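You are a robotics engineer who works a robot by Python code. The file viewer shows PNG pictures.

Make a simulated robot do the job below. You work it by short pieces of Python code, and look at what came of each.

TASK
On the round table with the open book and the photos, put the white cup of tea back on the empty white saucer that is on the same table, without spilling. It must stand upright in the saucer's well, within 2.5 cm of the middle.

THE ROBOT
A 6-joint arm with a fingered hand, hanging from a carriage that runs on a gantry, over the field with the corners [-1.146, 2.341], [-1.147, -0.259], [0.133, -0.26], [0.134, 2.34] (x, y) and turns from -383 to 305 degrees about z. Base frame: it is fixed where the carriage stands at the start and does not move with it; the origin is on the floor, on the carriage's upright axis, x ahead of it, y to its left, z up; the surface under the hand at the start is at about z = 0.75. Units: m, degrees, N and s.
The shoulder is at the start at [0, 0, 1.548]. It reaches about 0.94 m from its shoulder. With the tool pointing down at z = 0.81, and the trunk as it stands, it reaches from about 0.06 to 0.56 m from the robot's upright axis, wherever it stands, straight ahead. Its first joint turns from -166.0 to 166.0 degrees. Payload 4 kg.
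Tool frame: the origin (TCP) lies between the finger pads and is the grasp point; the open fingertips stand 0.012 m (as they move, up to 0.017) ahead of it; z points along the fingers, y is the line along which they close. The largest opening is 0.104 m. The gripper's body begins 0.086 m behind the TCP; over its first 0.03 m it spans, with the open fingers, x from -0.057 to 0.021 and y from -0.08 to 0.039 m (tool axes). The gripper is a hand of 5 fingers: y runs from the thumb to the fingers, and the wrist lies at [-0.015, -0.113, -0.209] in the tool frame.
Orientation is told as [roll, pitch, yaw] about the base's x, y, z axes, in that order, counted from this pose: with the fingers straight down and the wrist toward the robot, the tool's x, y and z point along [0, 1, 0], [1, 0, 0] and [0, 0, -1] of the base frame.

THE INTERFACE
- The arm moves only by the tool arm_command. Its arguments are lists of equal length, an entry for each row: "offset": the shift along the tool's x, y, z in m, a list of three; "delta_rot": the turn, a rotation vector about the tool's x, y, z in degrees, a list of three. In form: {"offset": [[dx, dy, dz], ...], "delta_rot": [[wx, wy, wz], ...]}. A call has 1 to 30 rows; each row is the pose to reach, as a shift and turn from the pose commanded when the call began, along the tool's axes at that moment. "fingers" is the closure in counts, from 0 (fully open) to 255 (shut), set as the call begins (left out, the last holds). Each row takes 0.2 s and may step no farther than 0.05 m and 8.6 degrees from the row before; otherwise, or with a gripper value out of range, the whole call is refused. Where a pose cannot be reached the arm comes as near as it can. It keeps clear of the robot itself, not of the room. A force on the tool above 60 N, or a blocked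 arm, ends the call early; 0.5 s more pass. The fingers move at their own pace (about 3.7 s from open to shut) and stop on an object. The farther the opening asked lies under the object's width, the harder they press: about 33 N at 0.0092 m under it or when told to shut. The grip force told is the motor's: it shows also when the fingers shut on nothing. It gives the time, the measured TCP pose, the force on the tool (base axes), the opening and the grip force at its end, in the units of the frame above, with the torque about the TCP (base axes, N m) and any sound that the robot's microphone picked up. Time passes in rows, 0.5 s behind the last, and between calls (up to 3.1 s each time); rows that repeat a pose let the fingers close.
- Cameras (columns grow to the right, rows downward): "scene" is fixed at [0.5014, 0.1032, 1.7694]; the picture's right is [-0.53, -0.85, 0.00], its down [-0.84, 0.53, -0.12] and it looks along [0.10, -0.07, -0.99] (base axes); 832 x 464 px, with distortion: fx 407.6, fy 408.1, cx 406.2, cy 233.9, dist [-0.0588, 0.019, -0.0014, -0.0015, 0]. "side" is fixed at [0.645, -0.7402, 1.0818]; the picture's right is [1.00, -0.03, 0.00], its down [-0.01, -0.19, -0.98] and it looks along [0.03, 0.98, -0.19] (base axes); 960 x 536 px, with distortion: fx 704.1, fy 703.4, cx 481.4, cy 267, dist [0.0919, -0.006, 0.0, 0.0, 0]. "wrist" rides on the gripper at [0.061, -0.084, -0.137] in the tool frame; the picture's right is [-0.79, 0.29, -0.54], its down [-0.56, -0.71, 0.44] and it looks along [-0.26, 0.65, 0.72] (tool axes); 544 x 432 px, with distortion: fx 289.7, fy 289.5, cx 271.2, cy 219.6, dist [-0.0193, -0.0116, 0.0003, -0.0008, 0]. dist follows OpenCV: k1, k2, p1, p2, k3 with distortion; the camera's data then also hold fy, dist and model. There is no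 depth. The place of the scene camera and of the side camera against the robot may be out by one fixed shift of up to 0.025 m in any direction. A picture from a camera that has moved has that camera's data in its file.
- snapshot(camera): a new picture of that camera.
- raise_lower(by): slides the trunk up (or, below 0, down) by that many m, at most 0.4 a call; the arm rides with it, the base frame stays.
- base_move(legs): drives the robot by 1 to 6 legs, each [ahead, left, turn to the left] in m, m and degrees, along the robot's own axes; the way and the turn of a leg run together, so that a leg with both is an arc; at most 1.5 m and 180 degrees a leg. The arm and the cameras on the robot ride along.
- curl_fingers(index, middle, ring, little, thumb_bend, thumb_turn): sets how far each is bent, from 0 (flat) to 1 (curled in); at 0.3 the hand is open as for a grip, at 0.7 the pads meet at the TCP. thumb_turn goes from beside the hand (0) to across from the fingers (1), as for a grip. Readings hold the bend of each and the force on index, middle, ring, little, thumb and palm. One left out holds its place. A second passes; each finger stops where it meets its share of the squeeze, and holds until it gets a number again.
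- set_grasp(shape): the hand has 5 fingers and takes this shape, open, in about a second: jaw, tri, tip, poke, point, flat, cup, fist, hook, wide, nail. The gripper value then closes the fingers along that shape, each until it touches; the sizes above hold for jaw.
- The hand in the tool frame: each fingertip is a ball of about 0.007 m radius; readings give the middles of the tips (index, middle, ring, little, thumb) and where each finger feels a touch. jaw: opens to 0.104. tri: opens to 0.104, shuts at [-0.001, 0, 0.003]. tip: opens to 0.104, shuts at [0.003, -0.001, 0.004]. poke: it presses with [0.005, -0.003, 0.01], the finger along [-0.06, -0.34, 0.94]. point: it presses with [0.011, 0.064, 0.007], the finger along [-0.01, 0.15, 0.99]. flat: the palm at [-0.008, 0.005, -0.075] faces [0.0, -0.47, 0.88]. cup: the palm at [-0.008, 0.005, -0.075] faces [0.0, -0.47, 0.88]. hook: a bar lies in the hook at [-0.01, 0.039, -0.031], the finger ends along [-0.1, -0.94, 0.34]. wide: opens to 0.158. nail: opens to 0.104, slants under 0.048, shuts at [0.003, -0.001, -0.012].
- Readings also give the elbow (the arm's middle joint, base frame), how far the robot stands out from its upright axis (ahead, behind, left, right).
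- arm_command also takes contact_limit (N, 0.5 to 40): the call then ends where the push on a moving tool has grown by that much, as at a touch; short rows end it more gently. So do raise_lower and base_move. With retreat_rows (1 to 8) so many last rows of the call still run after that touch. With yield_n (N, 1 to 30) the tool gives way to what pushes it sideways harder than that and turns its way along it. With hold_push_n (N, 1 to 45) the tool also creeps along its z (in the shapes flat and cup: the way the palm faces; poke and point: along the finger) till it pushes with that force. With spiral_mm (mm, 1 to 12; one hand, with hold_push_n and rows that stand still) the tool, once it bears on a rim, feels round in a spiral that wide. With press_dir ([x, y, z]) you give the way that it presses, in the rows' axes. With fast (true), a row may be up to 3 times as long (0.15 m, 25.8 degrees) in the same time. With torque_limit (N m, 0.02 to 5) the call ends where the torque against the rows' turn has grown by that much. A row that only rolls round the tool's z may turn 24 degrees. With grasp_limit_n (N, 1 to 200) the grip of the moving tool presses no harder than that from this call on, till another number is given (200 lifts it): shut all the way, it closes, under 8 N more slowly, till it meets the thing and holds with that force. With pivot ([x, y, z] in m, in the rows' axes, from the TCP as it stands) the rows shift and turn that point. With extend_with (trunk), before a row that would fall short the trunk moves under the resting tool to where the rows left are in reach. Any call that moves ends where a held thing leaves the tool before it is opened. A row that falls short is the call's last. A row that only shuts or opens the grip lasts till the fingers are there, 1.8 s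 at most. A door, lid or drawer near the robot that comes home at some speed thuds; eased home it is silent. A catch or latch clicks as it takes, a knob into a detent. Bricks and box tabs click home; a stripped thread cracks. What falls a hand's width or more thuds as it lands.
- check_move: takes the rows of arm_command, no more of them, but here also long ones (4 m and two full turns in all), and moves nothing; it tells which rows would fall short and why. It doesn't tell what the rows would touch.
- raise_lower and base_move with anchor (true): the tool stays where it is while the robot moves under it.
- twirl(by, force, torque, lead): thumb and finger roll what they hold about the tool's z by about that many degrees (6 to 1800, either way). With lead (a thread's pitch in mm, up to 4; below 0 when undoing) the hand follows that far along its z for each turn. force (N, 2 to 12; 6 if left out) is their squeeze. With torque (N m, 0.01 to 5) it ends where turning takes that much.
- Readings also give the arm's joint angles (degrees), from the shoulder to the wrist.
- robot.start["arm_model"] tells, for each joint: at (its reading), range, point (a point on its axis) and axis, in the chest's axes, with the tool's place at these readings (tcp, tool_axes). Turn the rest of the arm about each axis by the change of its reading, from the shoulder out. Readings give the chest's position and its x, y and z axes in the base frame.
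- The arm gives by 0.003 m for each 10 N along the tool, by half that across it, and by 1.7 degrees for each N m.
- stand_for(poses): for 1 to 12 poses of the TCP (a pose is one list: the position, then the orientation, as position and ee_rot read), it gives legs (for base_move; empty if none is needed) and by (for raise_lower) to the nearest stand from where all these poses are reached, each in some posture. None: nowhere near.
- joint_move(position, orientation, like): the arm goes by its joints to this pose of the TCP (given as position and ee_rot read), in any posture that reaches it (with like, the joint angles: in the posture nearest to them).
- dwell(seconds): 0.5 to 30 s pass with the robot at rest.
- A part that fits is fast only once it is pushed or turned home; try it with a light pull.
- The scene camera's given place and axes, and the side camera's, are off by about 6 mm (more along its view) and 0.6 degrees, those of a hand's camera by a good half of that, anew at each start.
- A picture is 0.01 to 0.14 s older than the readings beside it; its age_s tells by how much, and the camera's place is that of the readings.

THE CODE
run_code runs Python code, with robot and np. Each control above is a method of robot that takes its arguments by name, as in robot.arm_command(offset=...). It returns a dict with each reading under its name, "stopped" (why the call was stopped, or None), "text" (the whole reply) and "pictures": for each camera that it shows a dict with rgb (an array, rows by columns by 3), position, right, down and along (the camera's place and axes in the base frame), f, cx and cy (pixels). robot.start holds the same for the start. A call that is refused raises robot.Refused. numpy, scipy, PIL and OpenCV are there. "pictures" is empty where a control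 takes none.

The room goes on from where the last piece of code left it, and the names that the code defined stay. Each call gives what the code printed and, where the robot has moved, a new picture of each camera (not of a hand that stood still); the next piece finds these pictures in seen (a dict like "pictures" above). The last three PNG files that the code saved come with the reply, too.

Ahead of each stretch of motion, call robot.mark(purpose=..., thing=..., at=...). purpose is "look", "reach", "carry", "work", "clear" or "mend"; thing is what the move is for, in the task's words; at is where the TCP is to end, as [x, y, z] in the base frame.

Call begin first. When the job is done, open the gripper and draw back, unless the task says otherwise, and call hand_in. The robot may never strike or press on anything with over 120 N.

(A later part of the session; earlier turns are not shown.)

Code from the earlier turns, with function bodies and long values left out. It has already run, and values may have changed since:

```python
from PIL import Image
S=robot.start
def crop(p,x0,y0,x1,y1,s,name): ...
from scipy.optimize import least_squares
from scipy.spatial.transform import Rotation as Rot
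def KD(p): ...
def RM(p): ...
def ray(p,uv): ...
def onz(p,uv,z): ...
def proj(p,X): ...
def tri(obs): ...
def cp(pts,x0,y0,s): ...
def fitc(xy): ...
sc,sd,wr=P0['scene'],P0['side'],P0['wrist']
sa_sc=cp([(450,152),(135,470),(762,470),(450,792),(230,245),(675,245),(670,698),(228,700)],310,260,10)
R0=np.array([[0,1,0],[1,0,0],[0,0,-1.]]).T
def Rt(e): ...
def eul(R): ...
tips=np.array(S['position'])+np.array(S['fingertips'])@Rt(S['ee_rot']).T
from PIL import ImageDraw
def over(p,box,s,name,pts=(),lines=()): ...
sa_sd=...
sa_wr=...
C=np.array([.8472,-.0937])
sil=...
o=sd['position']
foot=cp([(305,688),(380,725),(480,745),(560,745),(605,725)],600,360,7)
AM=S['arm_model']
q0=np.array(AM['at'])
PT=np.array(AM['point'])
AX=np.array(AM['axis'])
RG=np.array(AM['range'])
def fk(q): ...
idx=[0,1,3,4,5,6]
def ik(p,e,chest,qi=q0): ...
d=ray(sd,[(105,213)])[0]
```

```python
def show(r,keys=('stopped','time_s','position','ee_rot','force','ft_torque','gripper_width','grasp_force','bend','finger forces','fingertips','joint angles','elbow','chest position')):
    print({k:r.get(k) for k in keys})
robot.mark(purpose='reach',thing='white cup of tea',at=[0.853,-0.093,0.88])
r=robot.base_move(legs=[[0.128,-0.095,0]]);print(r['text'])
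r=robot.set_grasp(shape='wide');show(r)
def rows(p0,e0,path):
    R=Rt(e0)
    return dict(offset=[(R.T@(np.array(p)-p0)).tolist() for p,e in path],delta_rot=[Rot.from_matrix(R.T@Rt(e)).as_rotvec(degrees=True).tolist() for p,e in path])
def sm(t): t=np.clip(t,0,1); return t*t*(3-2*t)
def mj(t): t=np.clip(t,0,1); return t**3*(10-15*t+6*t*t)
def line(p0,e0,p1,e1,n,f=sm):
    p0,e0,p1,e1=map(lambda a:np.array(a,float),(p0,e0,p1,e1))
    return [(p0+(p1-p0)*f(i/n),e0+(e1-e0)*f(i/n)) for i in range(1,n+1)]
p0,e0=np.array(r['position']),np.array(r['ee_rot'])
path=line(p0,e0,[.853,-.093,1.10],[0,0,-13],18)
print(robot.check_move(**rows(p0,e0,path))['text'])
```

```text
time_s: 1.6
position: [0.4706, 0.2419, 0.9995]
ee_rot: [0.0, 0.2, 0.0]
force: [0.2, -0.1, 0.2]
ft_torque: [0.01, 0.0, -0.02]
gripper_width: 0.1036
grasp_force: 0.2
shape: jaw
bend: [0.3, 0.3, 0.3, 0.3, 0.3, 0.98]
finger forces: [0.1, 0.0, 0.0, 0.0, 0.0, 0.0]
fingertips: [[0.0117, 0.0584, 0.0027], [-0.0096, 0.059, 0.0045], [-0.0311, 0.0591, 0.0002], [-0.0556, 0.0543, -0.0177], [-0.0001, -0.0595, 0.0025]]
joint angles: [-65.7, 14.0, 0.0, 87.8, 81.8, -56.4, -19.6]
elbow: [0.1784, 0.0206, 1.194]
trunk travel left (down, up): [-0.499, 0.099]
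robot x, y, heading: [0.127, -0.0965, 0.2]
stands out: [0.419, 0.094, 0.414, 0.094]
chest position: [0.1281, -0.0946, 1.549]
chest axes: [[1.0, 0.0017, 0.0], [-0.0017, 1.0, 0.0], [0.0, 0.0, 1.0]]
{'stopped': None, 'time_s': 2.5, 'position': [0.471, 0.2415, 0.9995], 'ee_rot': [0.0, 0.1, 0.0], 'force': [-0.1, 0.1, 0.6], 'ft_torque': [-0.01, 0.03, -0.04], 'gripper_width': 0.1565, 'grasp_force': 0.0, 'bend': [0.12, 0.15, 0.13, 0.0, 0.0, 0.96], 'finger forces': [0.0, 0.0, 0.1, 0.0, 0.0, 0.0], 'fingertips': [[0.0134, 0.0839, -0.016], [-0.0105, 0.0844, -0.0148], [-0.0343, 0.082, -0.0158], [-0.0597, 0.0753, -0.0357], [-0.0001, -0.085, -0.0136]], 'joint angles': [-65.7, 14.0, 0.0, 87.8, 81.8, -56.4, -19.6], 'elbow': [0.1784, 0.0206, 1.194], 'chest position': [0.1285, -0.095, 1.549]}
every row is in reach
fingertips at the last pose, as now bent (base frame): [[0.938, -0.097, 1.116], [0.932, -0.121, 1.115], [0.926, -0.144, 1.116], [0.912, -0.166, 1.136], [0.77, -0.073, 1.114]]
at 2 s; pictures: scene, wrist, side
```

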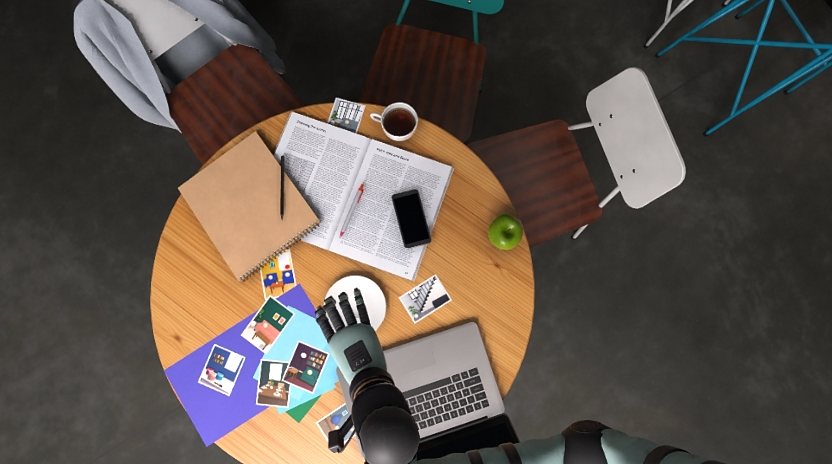

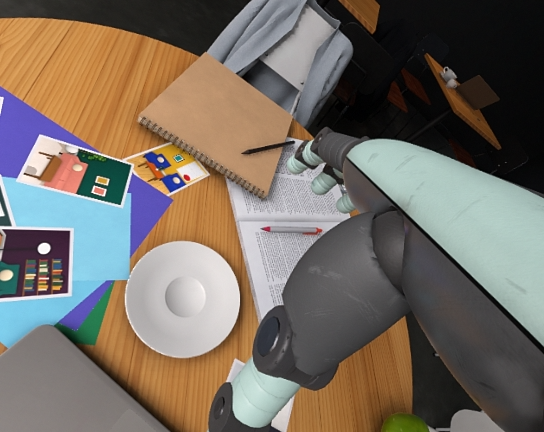

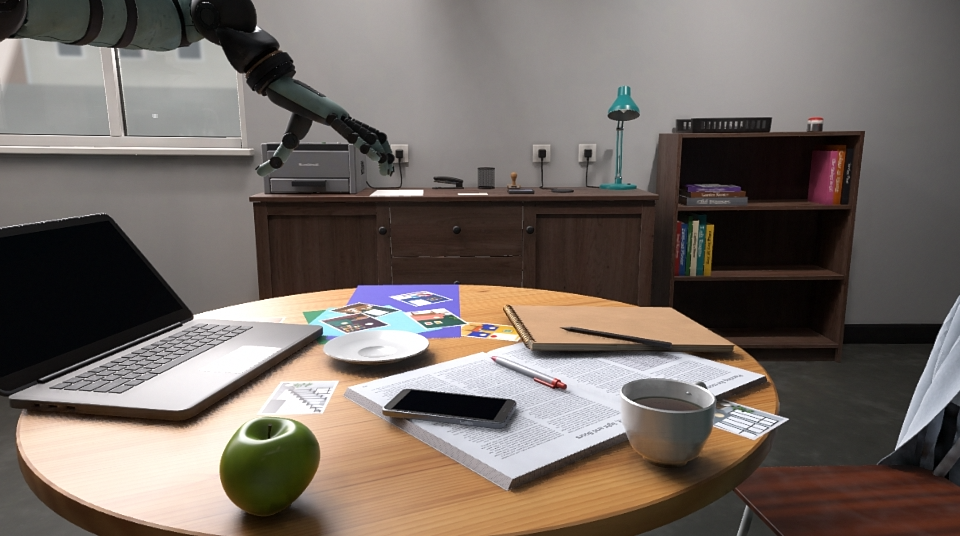

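```python
P1=dict(seen);r1=r
robot.mark(purpose='reach',thing='white cup of tea',at=[0.853,-0.093,0.88])
r=robot.arm_command(**rows(p0,e0,path),fingers=48);show(r)
r2=r;P2=r['pictures'];print(P2.keys())
if r['stopped'] is None and abs(r['position'][2]-1.10)<.01:
    r=robot.raise_lower(by=-0.22);show(r)
crop(P1['wrist'],115,230,250,365,7,'a.png')
```

```text
{'stopped': None, 'time_s': 6.7, 'position': [0.8522, -0.0927, 1.1002], 'ee_rot': [0.1, -0.2, -12.6], 'force': [-0.5, -0.6, -0.7], 'ft_torque': [-0.03, -0.01, 0.01], 'gripper_width': 0.128, 'grasp_force': 0.0, 'bend': [0.24, 0.23, 0.22, 0.13, 0.0, 0.97], 'finger forces': [0.0, 0.0, 0.0, 0.0, 0.0, 0.1], 'fingertips': [[0.0113, 0.0701, -0.0052], [-0.01, 0.0706, -0.0037], [-0.0324, 0.0712, -0.0076], [-0.0573, 0.0661, -0.0271], [0.0004, -0.0725, -0.0039]], 'joint angles': [-3.6, 43.8, 0.0, 53.8, 19.8, -60.0, -4.1], 'elbow': [0.4156, -0.0796, 1.3041], 'chest position': [0.1285, -0.095, 1.549]}
dict_keys([])
{'stopped': None, 'time_s': 10.1, 'position': [0.8533, -0.0916, 0.8808], 'ee_rot': [0.1, -0.3, -12.6], 'force': [-0.1, 0.8, -0.6], 'ft_torque': [-0.04, 0.02, -0.01], 'gripper_width': 0.128, 'grasp_force': 0.2, 'bend': [0.24, 0.23, 0.22, 0.13, 0.0, 0.97], 'finger forces': [0.1, 0.0, 0.0, 0.1, 0.1, 0.0], 'fingertips': [[0.0113, 0.0701, -0.0052], [-0.01, 0.0706, -0.0037], [-0.0324, 0.0712, -0.0076], [-0.0573, 0.0661, -0.0271], [0.0004, -0.0725, -0.0039]], 'joint angles': [-3.6, 43.9, 0.0, 53.7, 19.9, -60.0, -4.1], 'elbow': [0.4156, -0.0774, 1.0866], 'chest position': [0.127, -0.0958, 1.329]}
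at 10 s; pictures: scene, wrist, side, a.png
```

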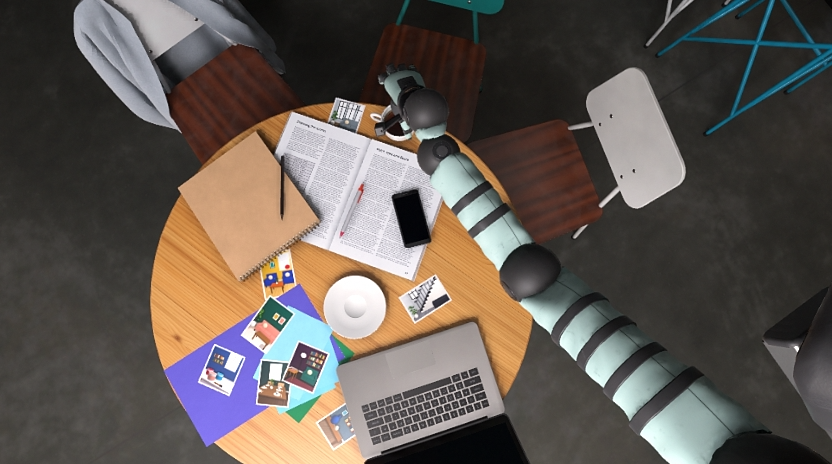

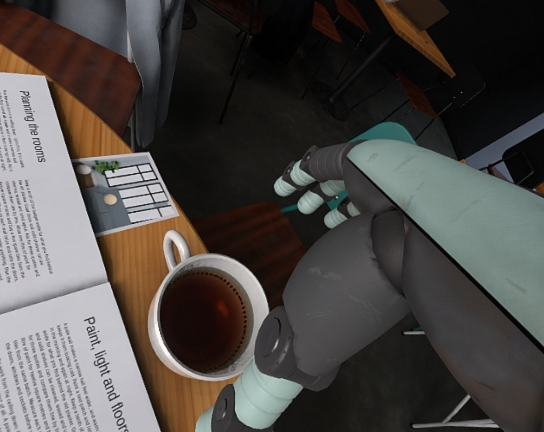

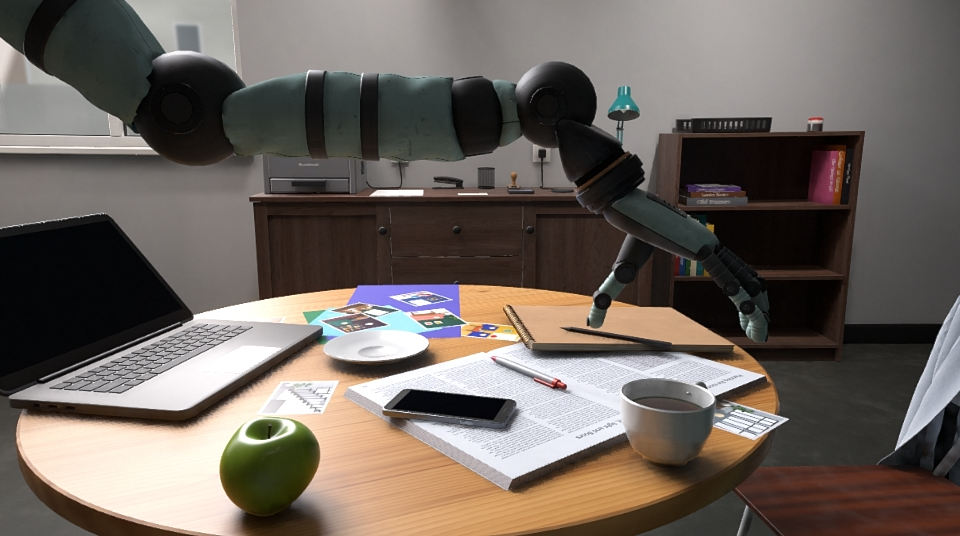

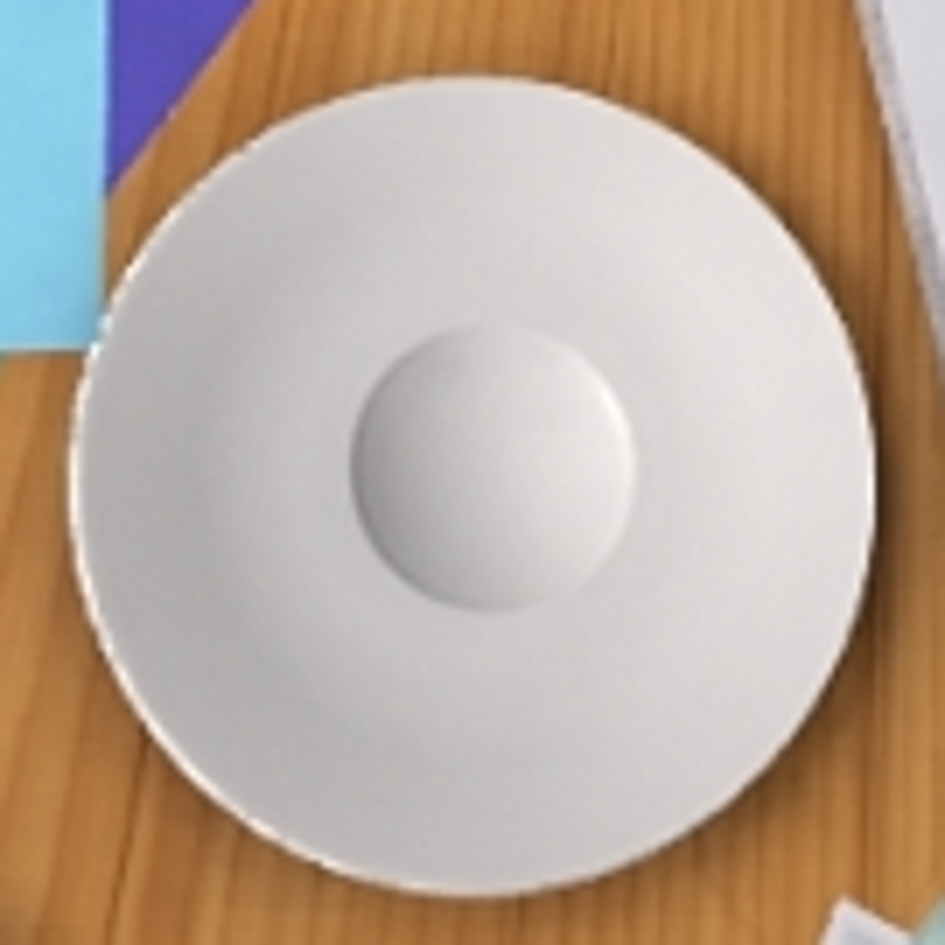

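```python
P3=dict(seen);r3=r
def tipsb(r): return np.array(r['position'])+np.array(r['fingertips'])@Rt(r['ee_rot']).T
def circ(x,y,z,rad,n=80):
    a=np.linspace(0,2*np.pi,n);return np.c_[x+rad*np.cos(a),y+rad*np.sin(a),np.full(n,z)]
sa_w1=cp([(470,73),(250,143),(130,268),(68,480),(105,665),(200,790),(330,870),(475,898),(640,862),(770,762),(850,630),(877,490),(845,325),(760,195),(620,102)],115,230,7)
we_w1=cp([(350,468),(392,365),(492,322),(595,365),(638,468),(595,570),(492,613),(392,572)],115,230,7)
we_w0=cp([(296,430),(320,365),(385,337),(460,372),(513,480),(490,555),(425,583),(340,540)],220,200,8)
for z in (.755,.76,.765,.77,.775):
    print(z,'rim',np.round(fitc(onz(P1['wrist'],sa_w1,z)[:,:2]),4).tolist(),np.round(fitc(onz(wr,sa_wr,z)[:,:2]),4).tolist(),'well',np.round(fitc(onz(P1['wrist'],we_w1,z)[:,:2]),4).tolist(),np.round(fitc(onz(wr,we_w0,z)[:,:2]),4).tolist())
crop(P3['wrist'],135,220,295,390,6,'a.png')
over(P3['side'],(570,250,790,480),5,'b.png',tipsb(r3))
over(P1['side'],(245,90,405,190),6,'c.png',tipsb(r1))
```

```text
0.755 rim [0.5338, 0.2349, 0.0777, 0.0004] [0.5379, 0.2329, 0.078, 0.0007] well [0.5302, 0.2364, 0.0275, 0.0002] [0.5317, 0.237, 0.0274, 0.0001]
0.76 rim [0.5318, 0.2358, 0.0767, 0.0004] [0.5343, 0.2351, 0.077, 0.0007] well [0.5283, 0.2372, 0.0272, 0.0002] [0.5282, 0.2391, 0.027, 0.0001]
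0.765 rim [0.5299, 0.2367, 0.0756, 0.0004] [0.5306, 0.2372, 0.076, 0.0007] well [0.5264, 0.2381, 0.0268, 0.0002] [0.5246, 0.2412, 0.0266, 0.0001]
0.77 rim [0.5279, 0.2376, 0.0746, 0.0004] [0.527, 0.2394, 0.075, 0.0007] well [0.5245, 0.239, 0.0265, 0.0002] [0.521, 0.2433, 0.0263, 0.0001]
0.775 rim [0.526, 0.2385, 0.0736, 0.0004] [0.5233, 0.2415, 0.0739, 0.0007] well [0.5226, 0.2399, 0.0261, 0.0002] [0.5174, 0.2454, 0.0259, 0.0001]
at 10 s; pictures: a.png, b.png, c.png
```

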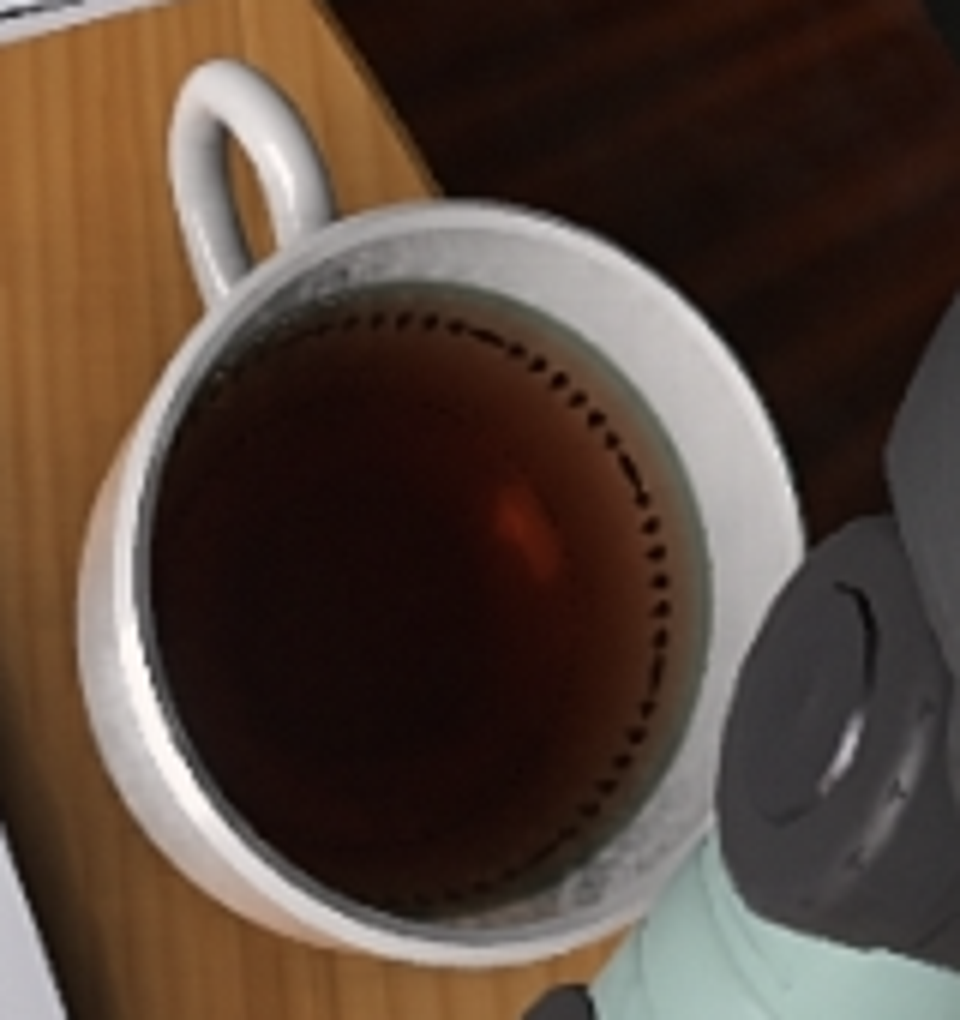

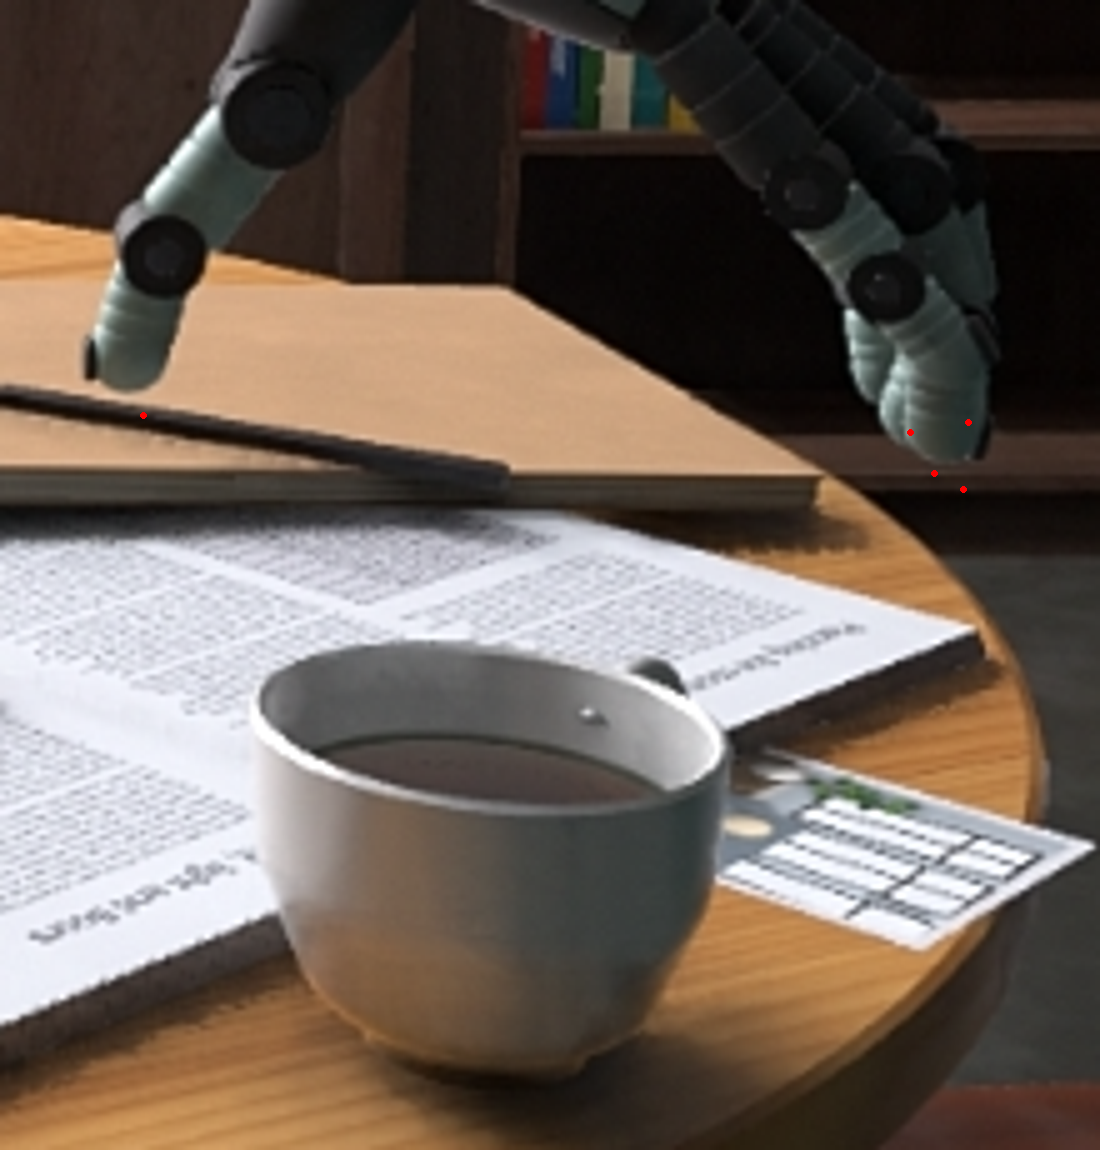

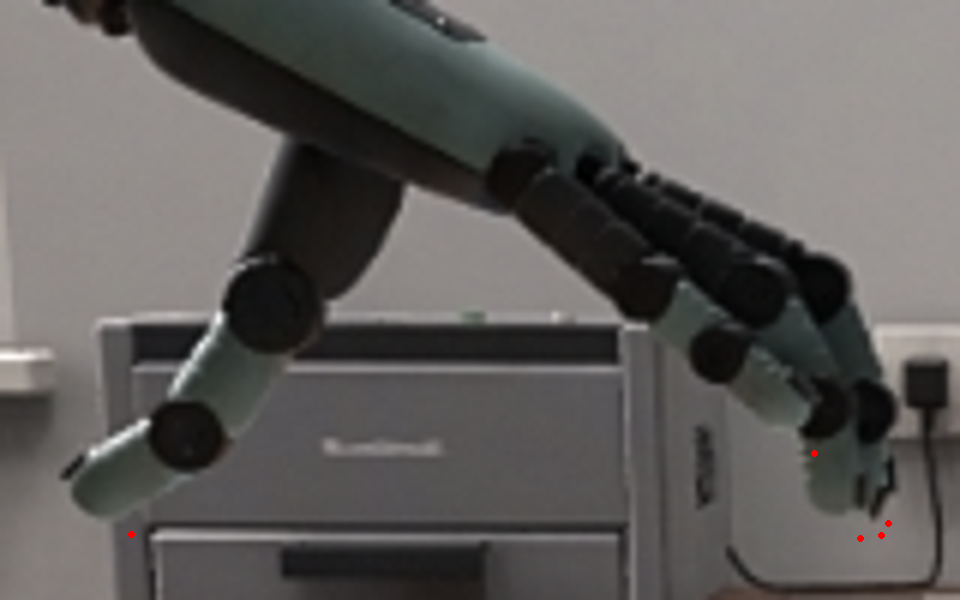

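```python
rim_w=cp([(450,198),(560,215),(660,280),(745,385),(795,490),(340,216),(240,282),(165,385),(120,520),(122,660),(165,785),(250,888),(360,950),(470,970),(570,955)],135,220,6)
for z in (.81,.8125,.815,.8175,.82):
    c=fitc(onz(P3['wrist'],rim_w,z)[:,:2]);print(z,np.round(c,4).tolist())
c=fitc(onz(P3['wrist'],rim_w,.816)[:,:2])
h=onz(P3['wrist'],cp([(300,190),(270,125)],135,220,6),.807);print(h,np.degrees(np.arctan2(h[:,1]-c[1],h[:,0]-c[0])))
tea=cp([(420,280),(540,310),(640,400),(700,510),(713,610),(690,730),(620,840)],135,220,6)
for z in (.795,.798,.801,.804): print('tea',z,np.round(fitc(onz(P3['wrist'],tea,z)[:,:2]),4).tolist())
p0,e0=np.array(r3['position']),np.array(r3['ee_rot'])
print(robot.check_move(**rows(p0,e0,line(p0,e0,[.851,-.089,.798],[0,0,-12.6],8)))['text'])
```

```text
0.81 [0.8493, -0.0936, 0.0463, 0.0006]
0.8125 [0.8485, -0.0926, 0.0458, 0.0005]
0.815 [0.8477, -0.0917, 0.0452, 0.0005]
0.8175 [0.8469, -0.0907, 0.0447, 0.0005]
0.82 [0.8461, -0.0898, 0.0441, 0.0005]
[[ 0.8878565  -0.05739821  0.807     ]
 [ 0.89520105 -0.05107242  0.807     ]] [39.9463503  40.06909882]
tea 0.795 [0.8481, -0.0924, 0.041, 0.0003]
tea 0.798 [0.8472, -0.0913, 0.0405, 0.0003]
tea 0.801 [0.8464, -0.0903, 0.0399, 0.0002]
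tea 0.804 [0.8455, -0.0893, 0.0394, 0.0002]
every row is in reach
fingertips at the last pose, as now bent (base frame): [[0.921, -0.093, 0.802], [0.917, -0.115, 0.8], [0.912, -0.137, 0.804], [0.901, -0.16, 0.824], [0.779, -0.073, 0.802]]
at 10 s; pictures: scene, wrist, side
```

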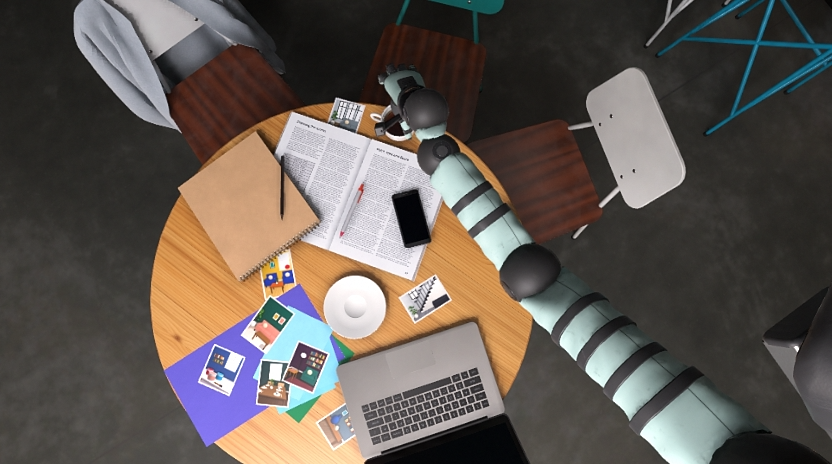

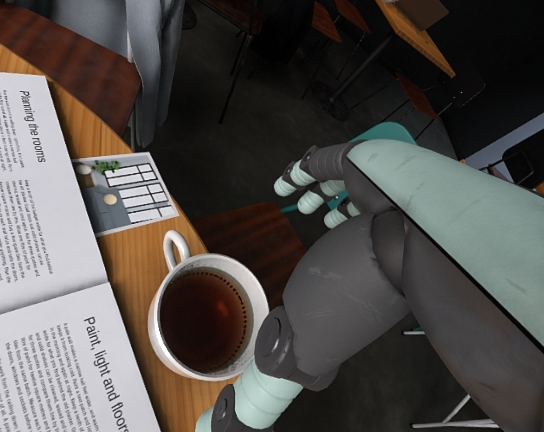

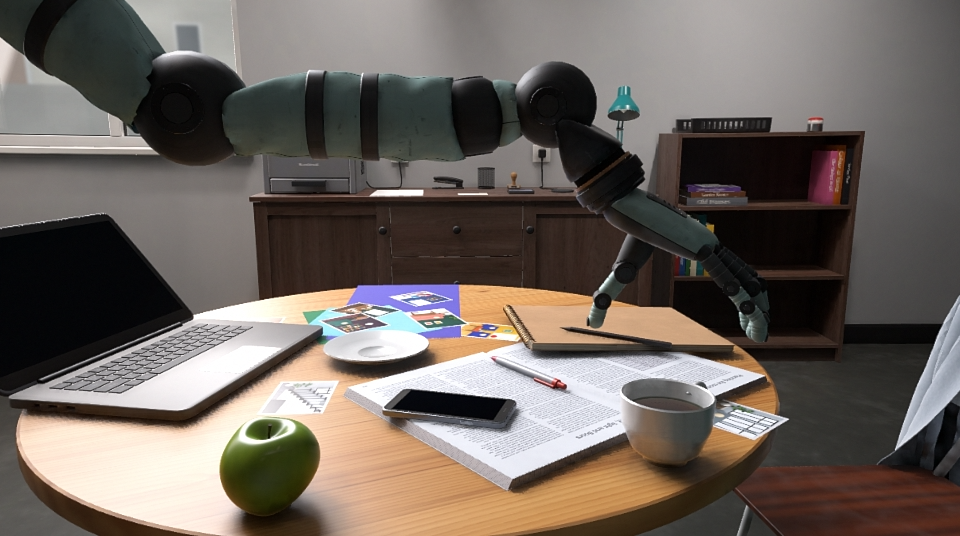

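```python
G=[.847,-.087,.800]
robot.mark(purpose='reach',thing='white cup of tea',at=G)
r=robot.arm_command(**rows(p0,e0,line(p0,e0,G,[0,0,-13],8)),fingers=60);show(r);r4=r
w=robot.snapshot(camera='wrist')['pictures']['wrist'];s_=robot.snapshot(camera='side')['pictures']['side']
over(w,(150,130,400,432),4,'a.png',tipsb(r),[circ(.848,-.0915,.816,.045)])
crop(s_,580,320,780,480,6,'b.png')
```

```text
{'stopped': None, 'time_s': 12.2, 'position': [0.845, -0.0882, 0.7991], 'ee_rot': [0.1, 0.3, -13.2], 'force': [-0.1, -0.4, -0.2], 'ft_torque': [-0.02, 0.02, 0.05], 'gripper_width': 0.121, 'grasp_force': 0.1, 'bend': [0.26, 0.25, 0.25, 0.21, 0.02, 0.97], 'finger forces': [0.0, 0.0, 0.0, 0.1, 0.0, 0.1], 'fingertips': [[0.0125, 0.0667, -0.002], [-0.0096, 0.0679, -0.0012], [-0.0322, 0.0669, -0.0054], [-0.056, 0.0622, -0.0241], [-0.0002, -0.0678, -0.0033]], 'joint angles': [-3.3, 44.4, 0.0, 38.4, 14.0, -46.3, 3.3], 'elbow': [0.415, -0.0801, 1.0866], 'chest position': [0.127, -0.0958, 1.3289]}
at 12 s; pictures: scene, wrist, side, a.png, b.png
```

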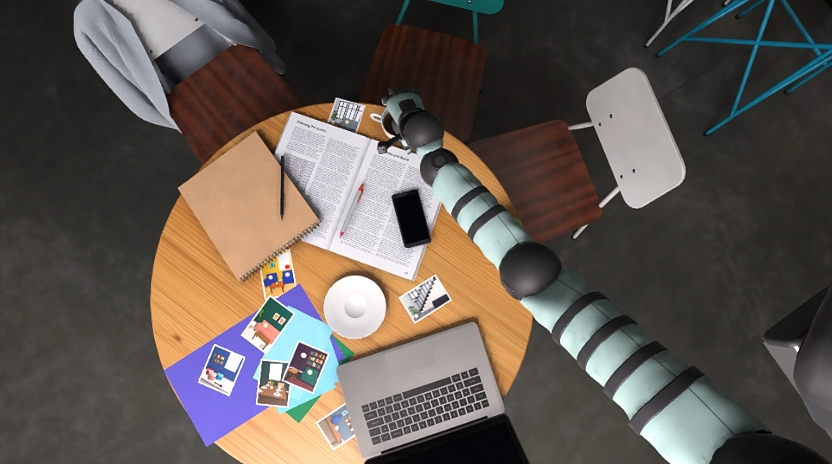

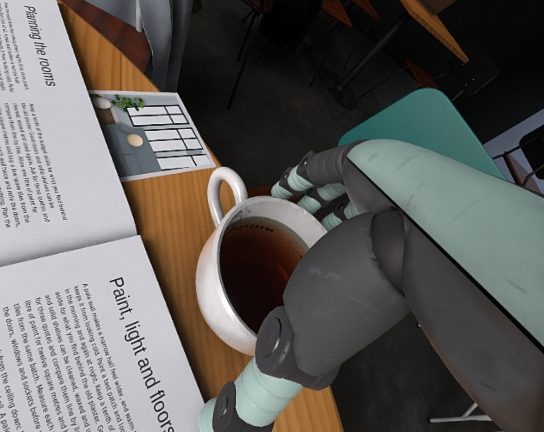

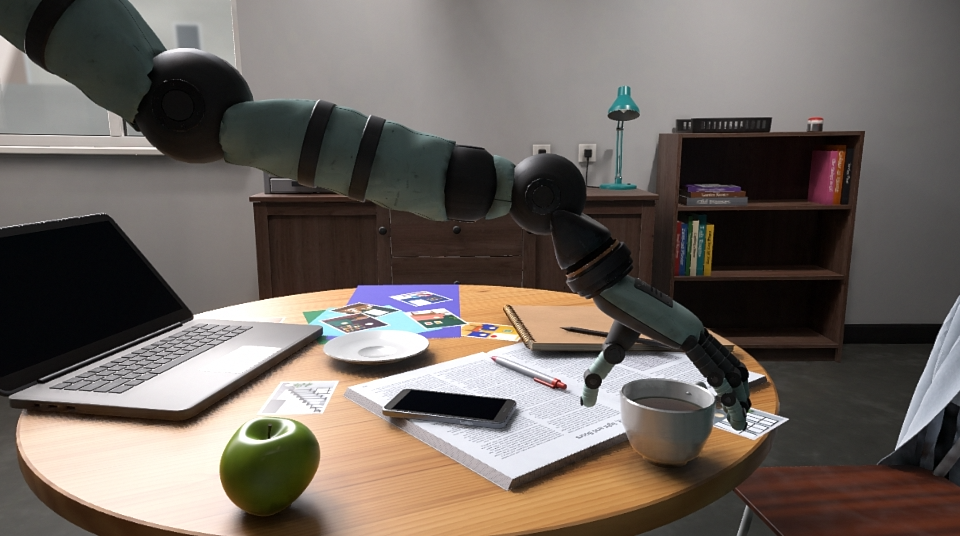

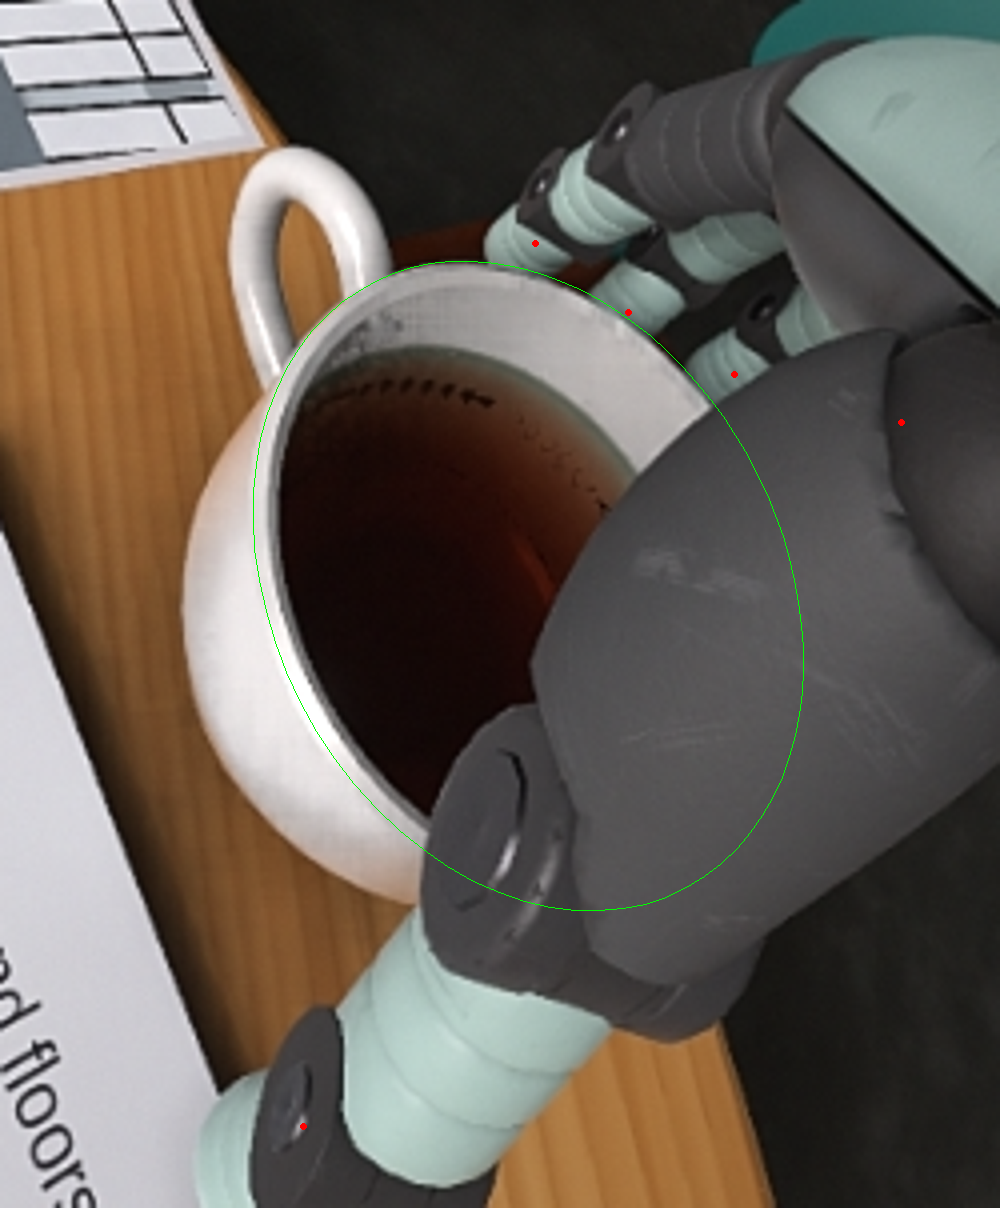

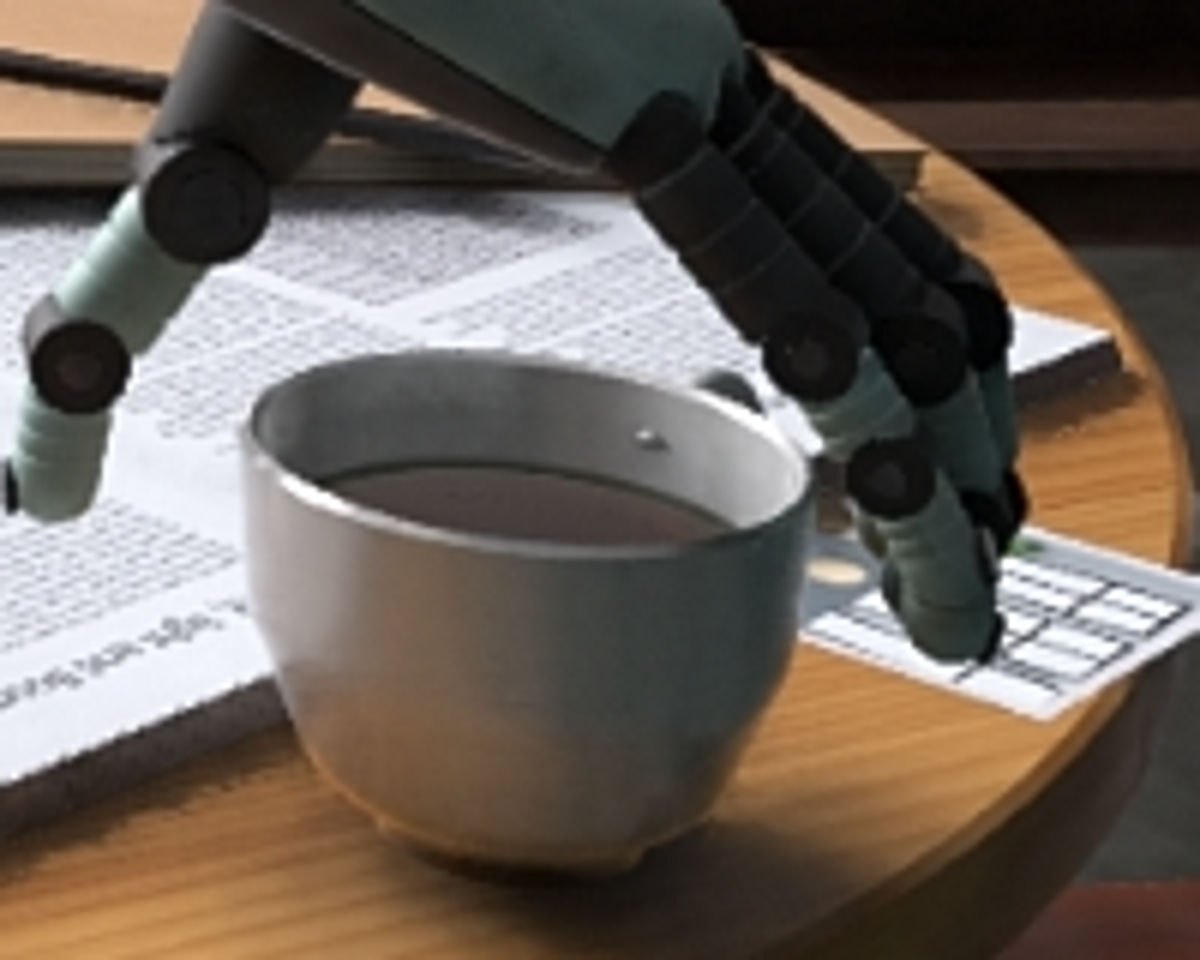

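```python
robot.mark(purpose='reach',thing='white cup of tea',at=[.849,-.088,.799])
off=[[.0005,.002,0],[.001,.004,0]]+[[.001,.004,0]]*7
r=robot.arm_command(offset=off,delta_rot=[[0,0,0]]*len(off),fingers=145,grasp_limit_n=16);print(r['text']);r5=r
def look(r,cup=None,box=(580,320,780,480)):
    w=robot.snapshot(camera='wrist')['pictures']['wrist'];s_=robot.snapshot(camera='side')['pictures']['side']
    over(w,(150,130,400,432),4,'a.png',tipsb(r),[cup] if cup is not None else [])
    crop(s_,*box,6,'b.png');return w,s_
w5,s5=look(r,circ(.848,-.0915,.816,.045))
```

```text
time_s: 14.7
position: [0.8493, -0.0879, 0.8]
ee_rot: [0.0, 0.1, -13.2]
force: [1.0, -0.5, 1.7]
mean force: [0.26, 0.01, 0.52]
ft_torque: [0.0, -0.06, 0.01]
gripper_width: 0.087
grasp_force: 16.0
shape: wide
bend: [0.33, 0.39, 0.4, 0.41, 0.38, 0.99]
finger forces: [16.3, 3.2, 0.0, 0.0, 17.3, 0.1]
fingertips: [[0.0098, 0.0531, 0.0052], [-0.01, 0.0472, 0.0046], [-0.0297, 0.0454, -0.0001], [-0.0533, 0.0455, -0.0148], [-0.0008, -0.0465, 0.0034]]
touch: [[0.0086, 0.0412, -0.0145], [-0.009, 0.0423, 0.0047], -, -, [-0.0012, -0.0425, -0.0067]]
joint angles: [-3.5, 45.7, 0.0, 35.8, 14.4, -45.0, 3.2]
elbow: [0.421, -0.0746, 1.0914]
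joints allow a turn about the tool's z of: [10.0, -30.0]
trunk travel left (down, up): [-0.279, 0.319]
robot x, y, heading: [0.1274, -0.0969, 0.2]
stands out: [0.792, 0.094, 0.108, 0.094]
chest position: [0.1273, -0.0958, 1.3289]
chest axes: [[1.0, 0.0017, 0.0004], [-0.0017, 1.0, 0.0], [-0.0004, 0.0, 1.0]]
at 15 s; pictures: scene, wrist, side, a.png, b.png
```

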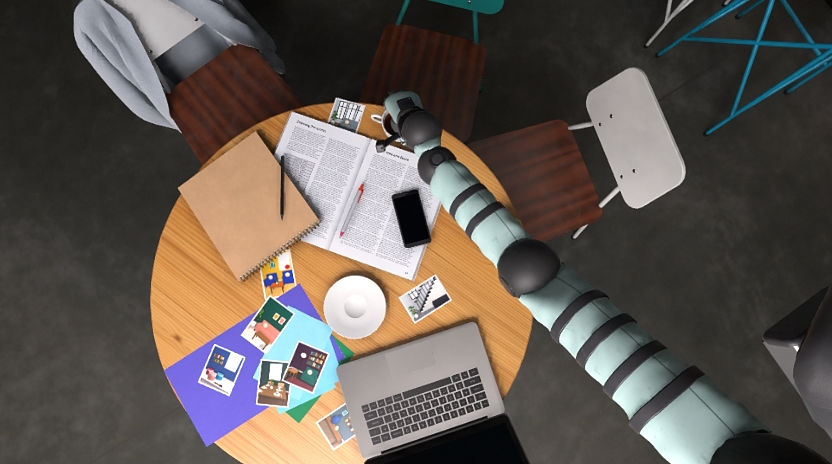

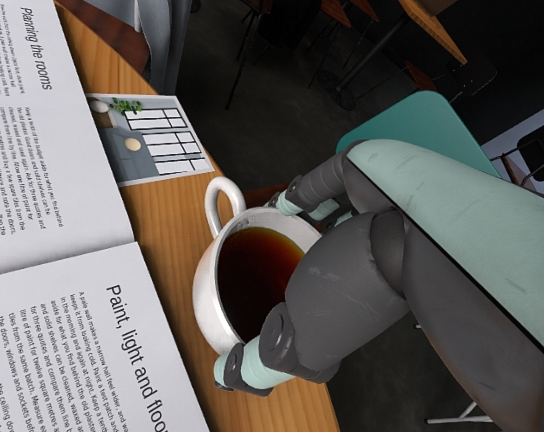

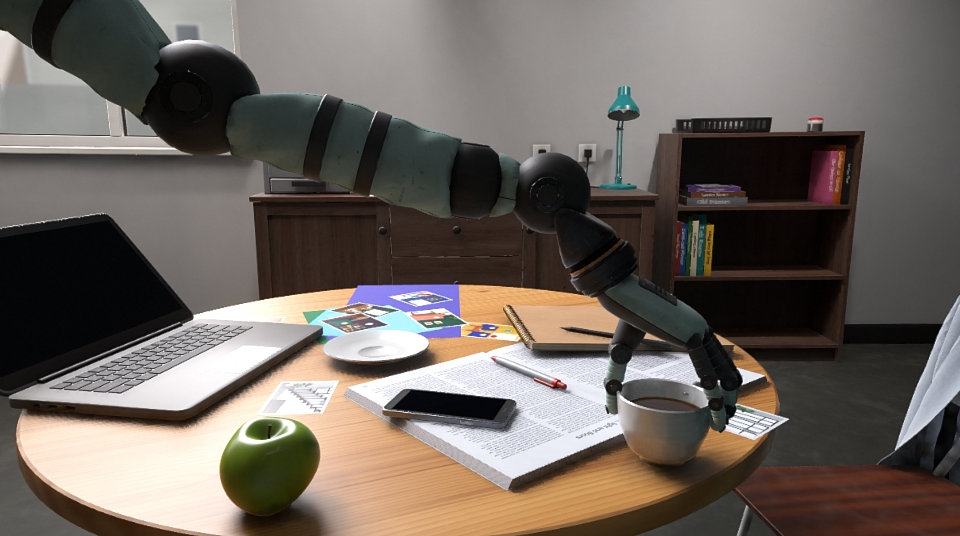

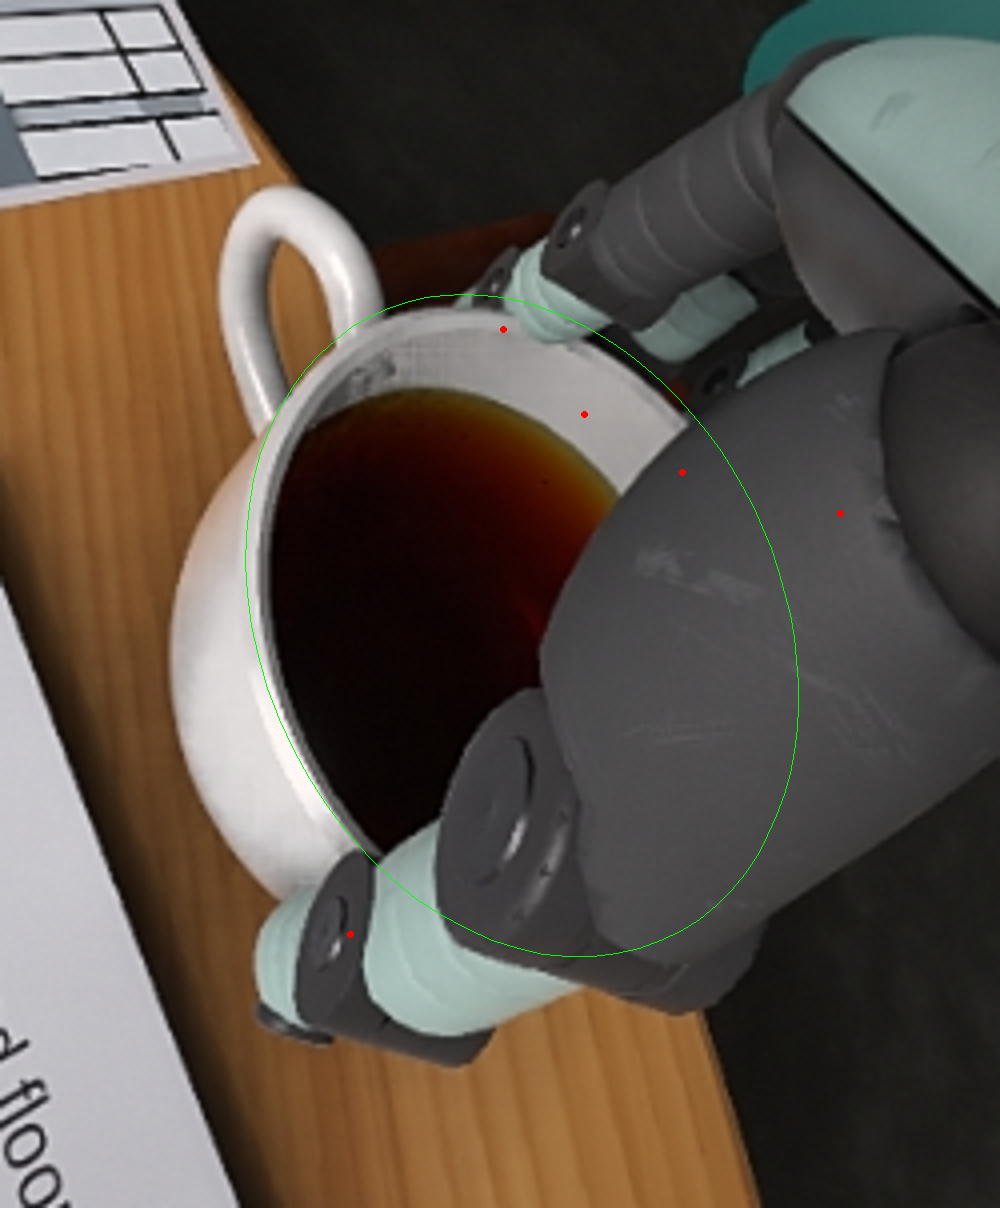

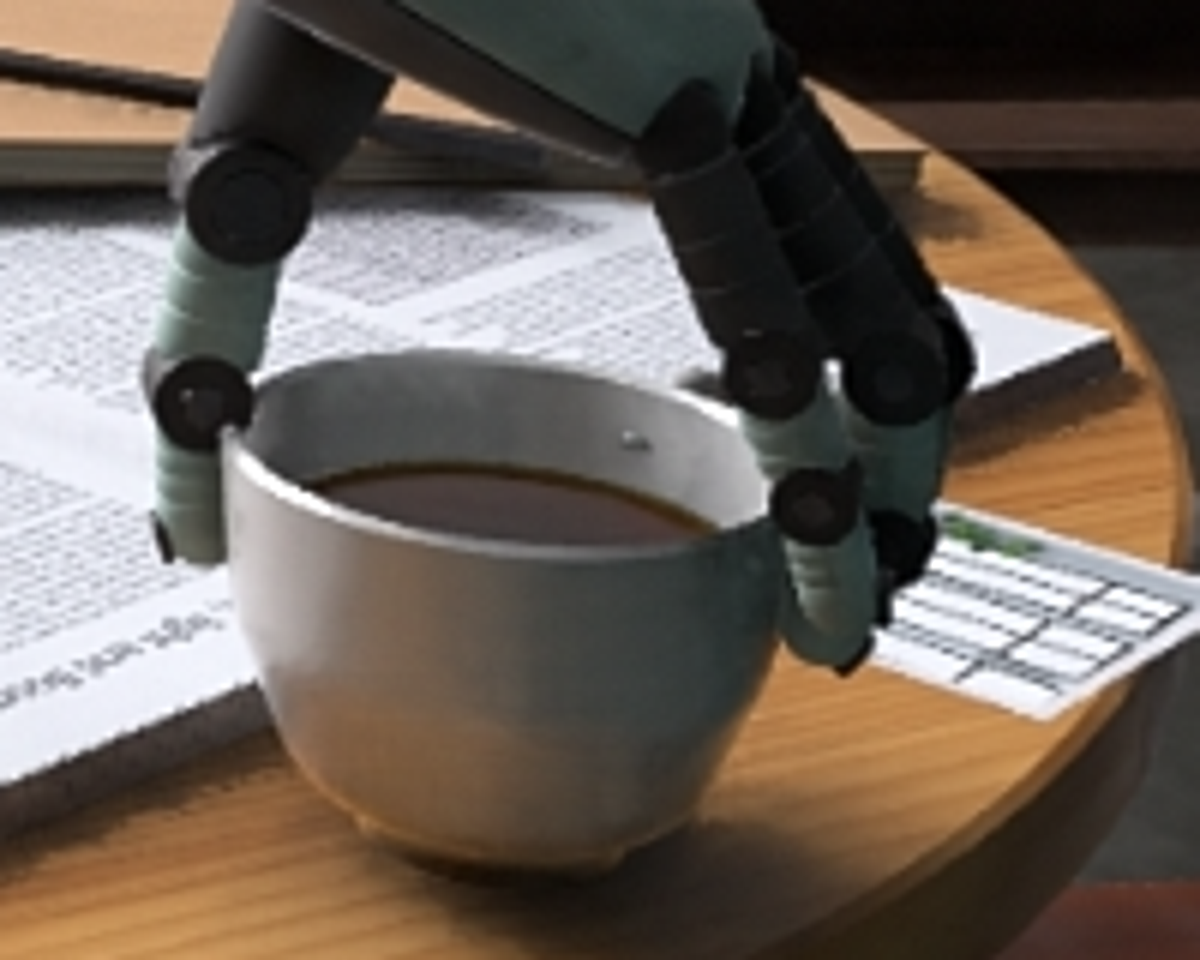

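```python
robot.mark(purpose='carry',thing='white cup of tea',at=[.849,-.088,.855])
n=9
off=[[0,0,-.055*float(mj(i/n))] for i in range(1,n+1)]
r=robot.arm_command(offset=off,delta_rot=[[0,0,0]]*n);print(r['text']);r6=r
w6,s6=look(r,circ(.845,-.0915,.871,.045),box=(580,270,780,440))
```

```text
time_s: 18.2
position: [0.8504, -0.0877, 0.8548]
ee_rot: [-0.2, 0.4, -13.2]
force: [-0.1, 0.3, -3.8]
ft_torque: [0.01, 0.02, -0.01]
gripper_width: 0.0853
grasp_force: 16.3
shape: wide
bend: [0.33, 0.4, 0.4, 0.41, 0.39, 0.99]
finger forces: [14.7, 3.2, 0.1, 0.0, 17.7, 0.0]
fingertips: [[0.01, 0.0518, 0.005], [-0.0102, 0.0468, 0.0036], [-0.0297, 0.0454, -0.0001], [-0.0533, 0.0455, -0.0148], [-0.0007, -0.0474, 0.0028]]
touch: [[0.0095, 0.0405, -0.0146], [-0.009, 0.041, 0.0034], -, -, [-0.0012, -0.0431, -0.0046]]
joint angles: [-4.1, 43.9, 0.0, 49.4, 19.1, -56.4, -2.0]
elbow: [0.4175, -0.0726, 1.0843]
joints allow a turn about the tool's z of: [20.0, -40.0]
trunk travel left (down, up): [-0.279, 0.319]
robot x, y, heading: [0.1274, -0.0969, 0.2]
stands out: [0.792, 0.094, 0.108, 0.094]
chest position: [0.1269, -0.0958, 1.3289]
chest axes: [[1.0, 0.0017, -0.0001], [-0.0017, 1.0, 0.0], [0.0001, 0.0, 1.0]]
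at 18 s; pictures: scene, wrist, side, a.png, b.png
```

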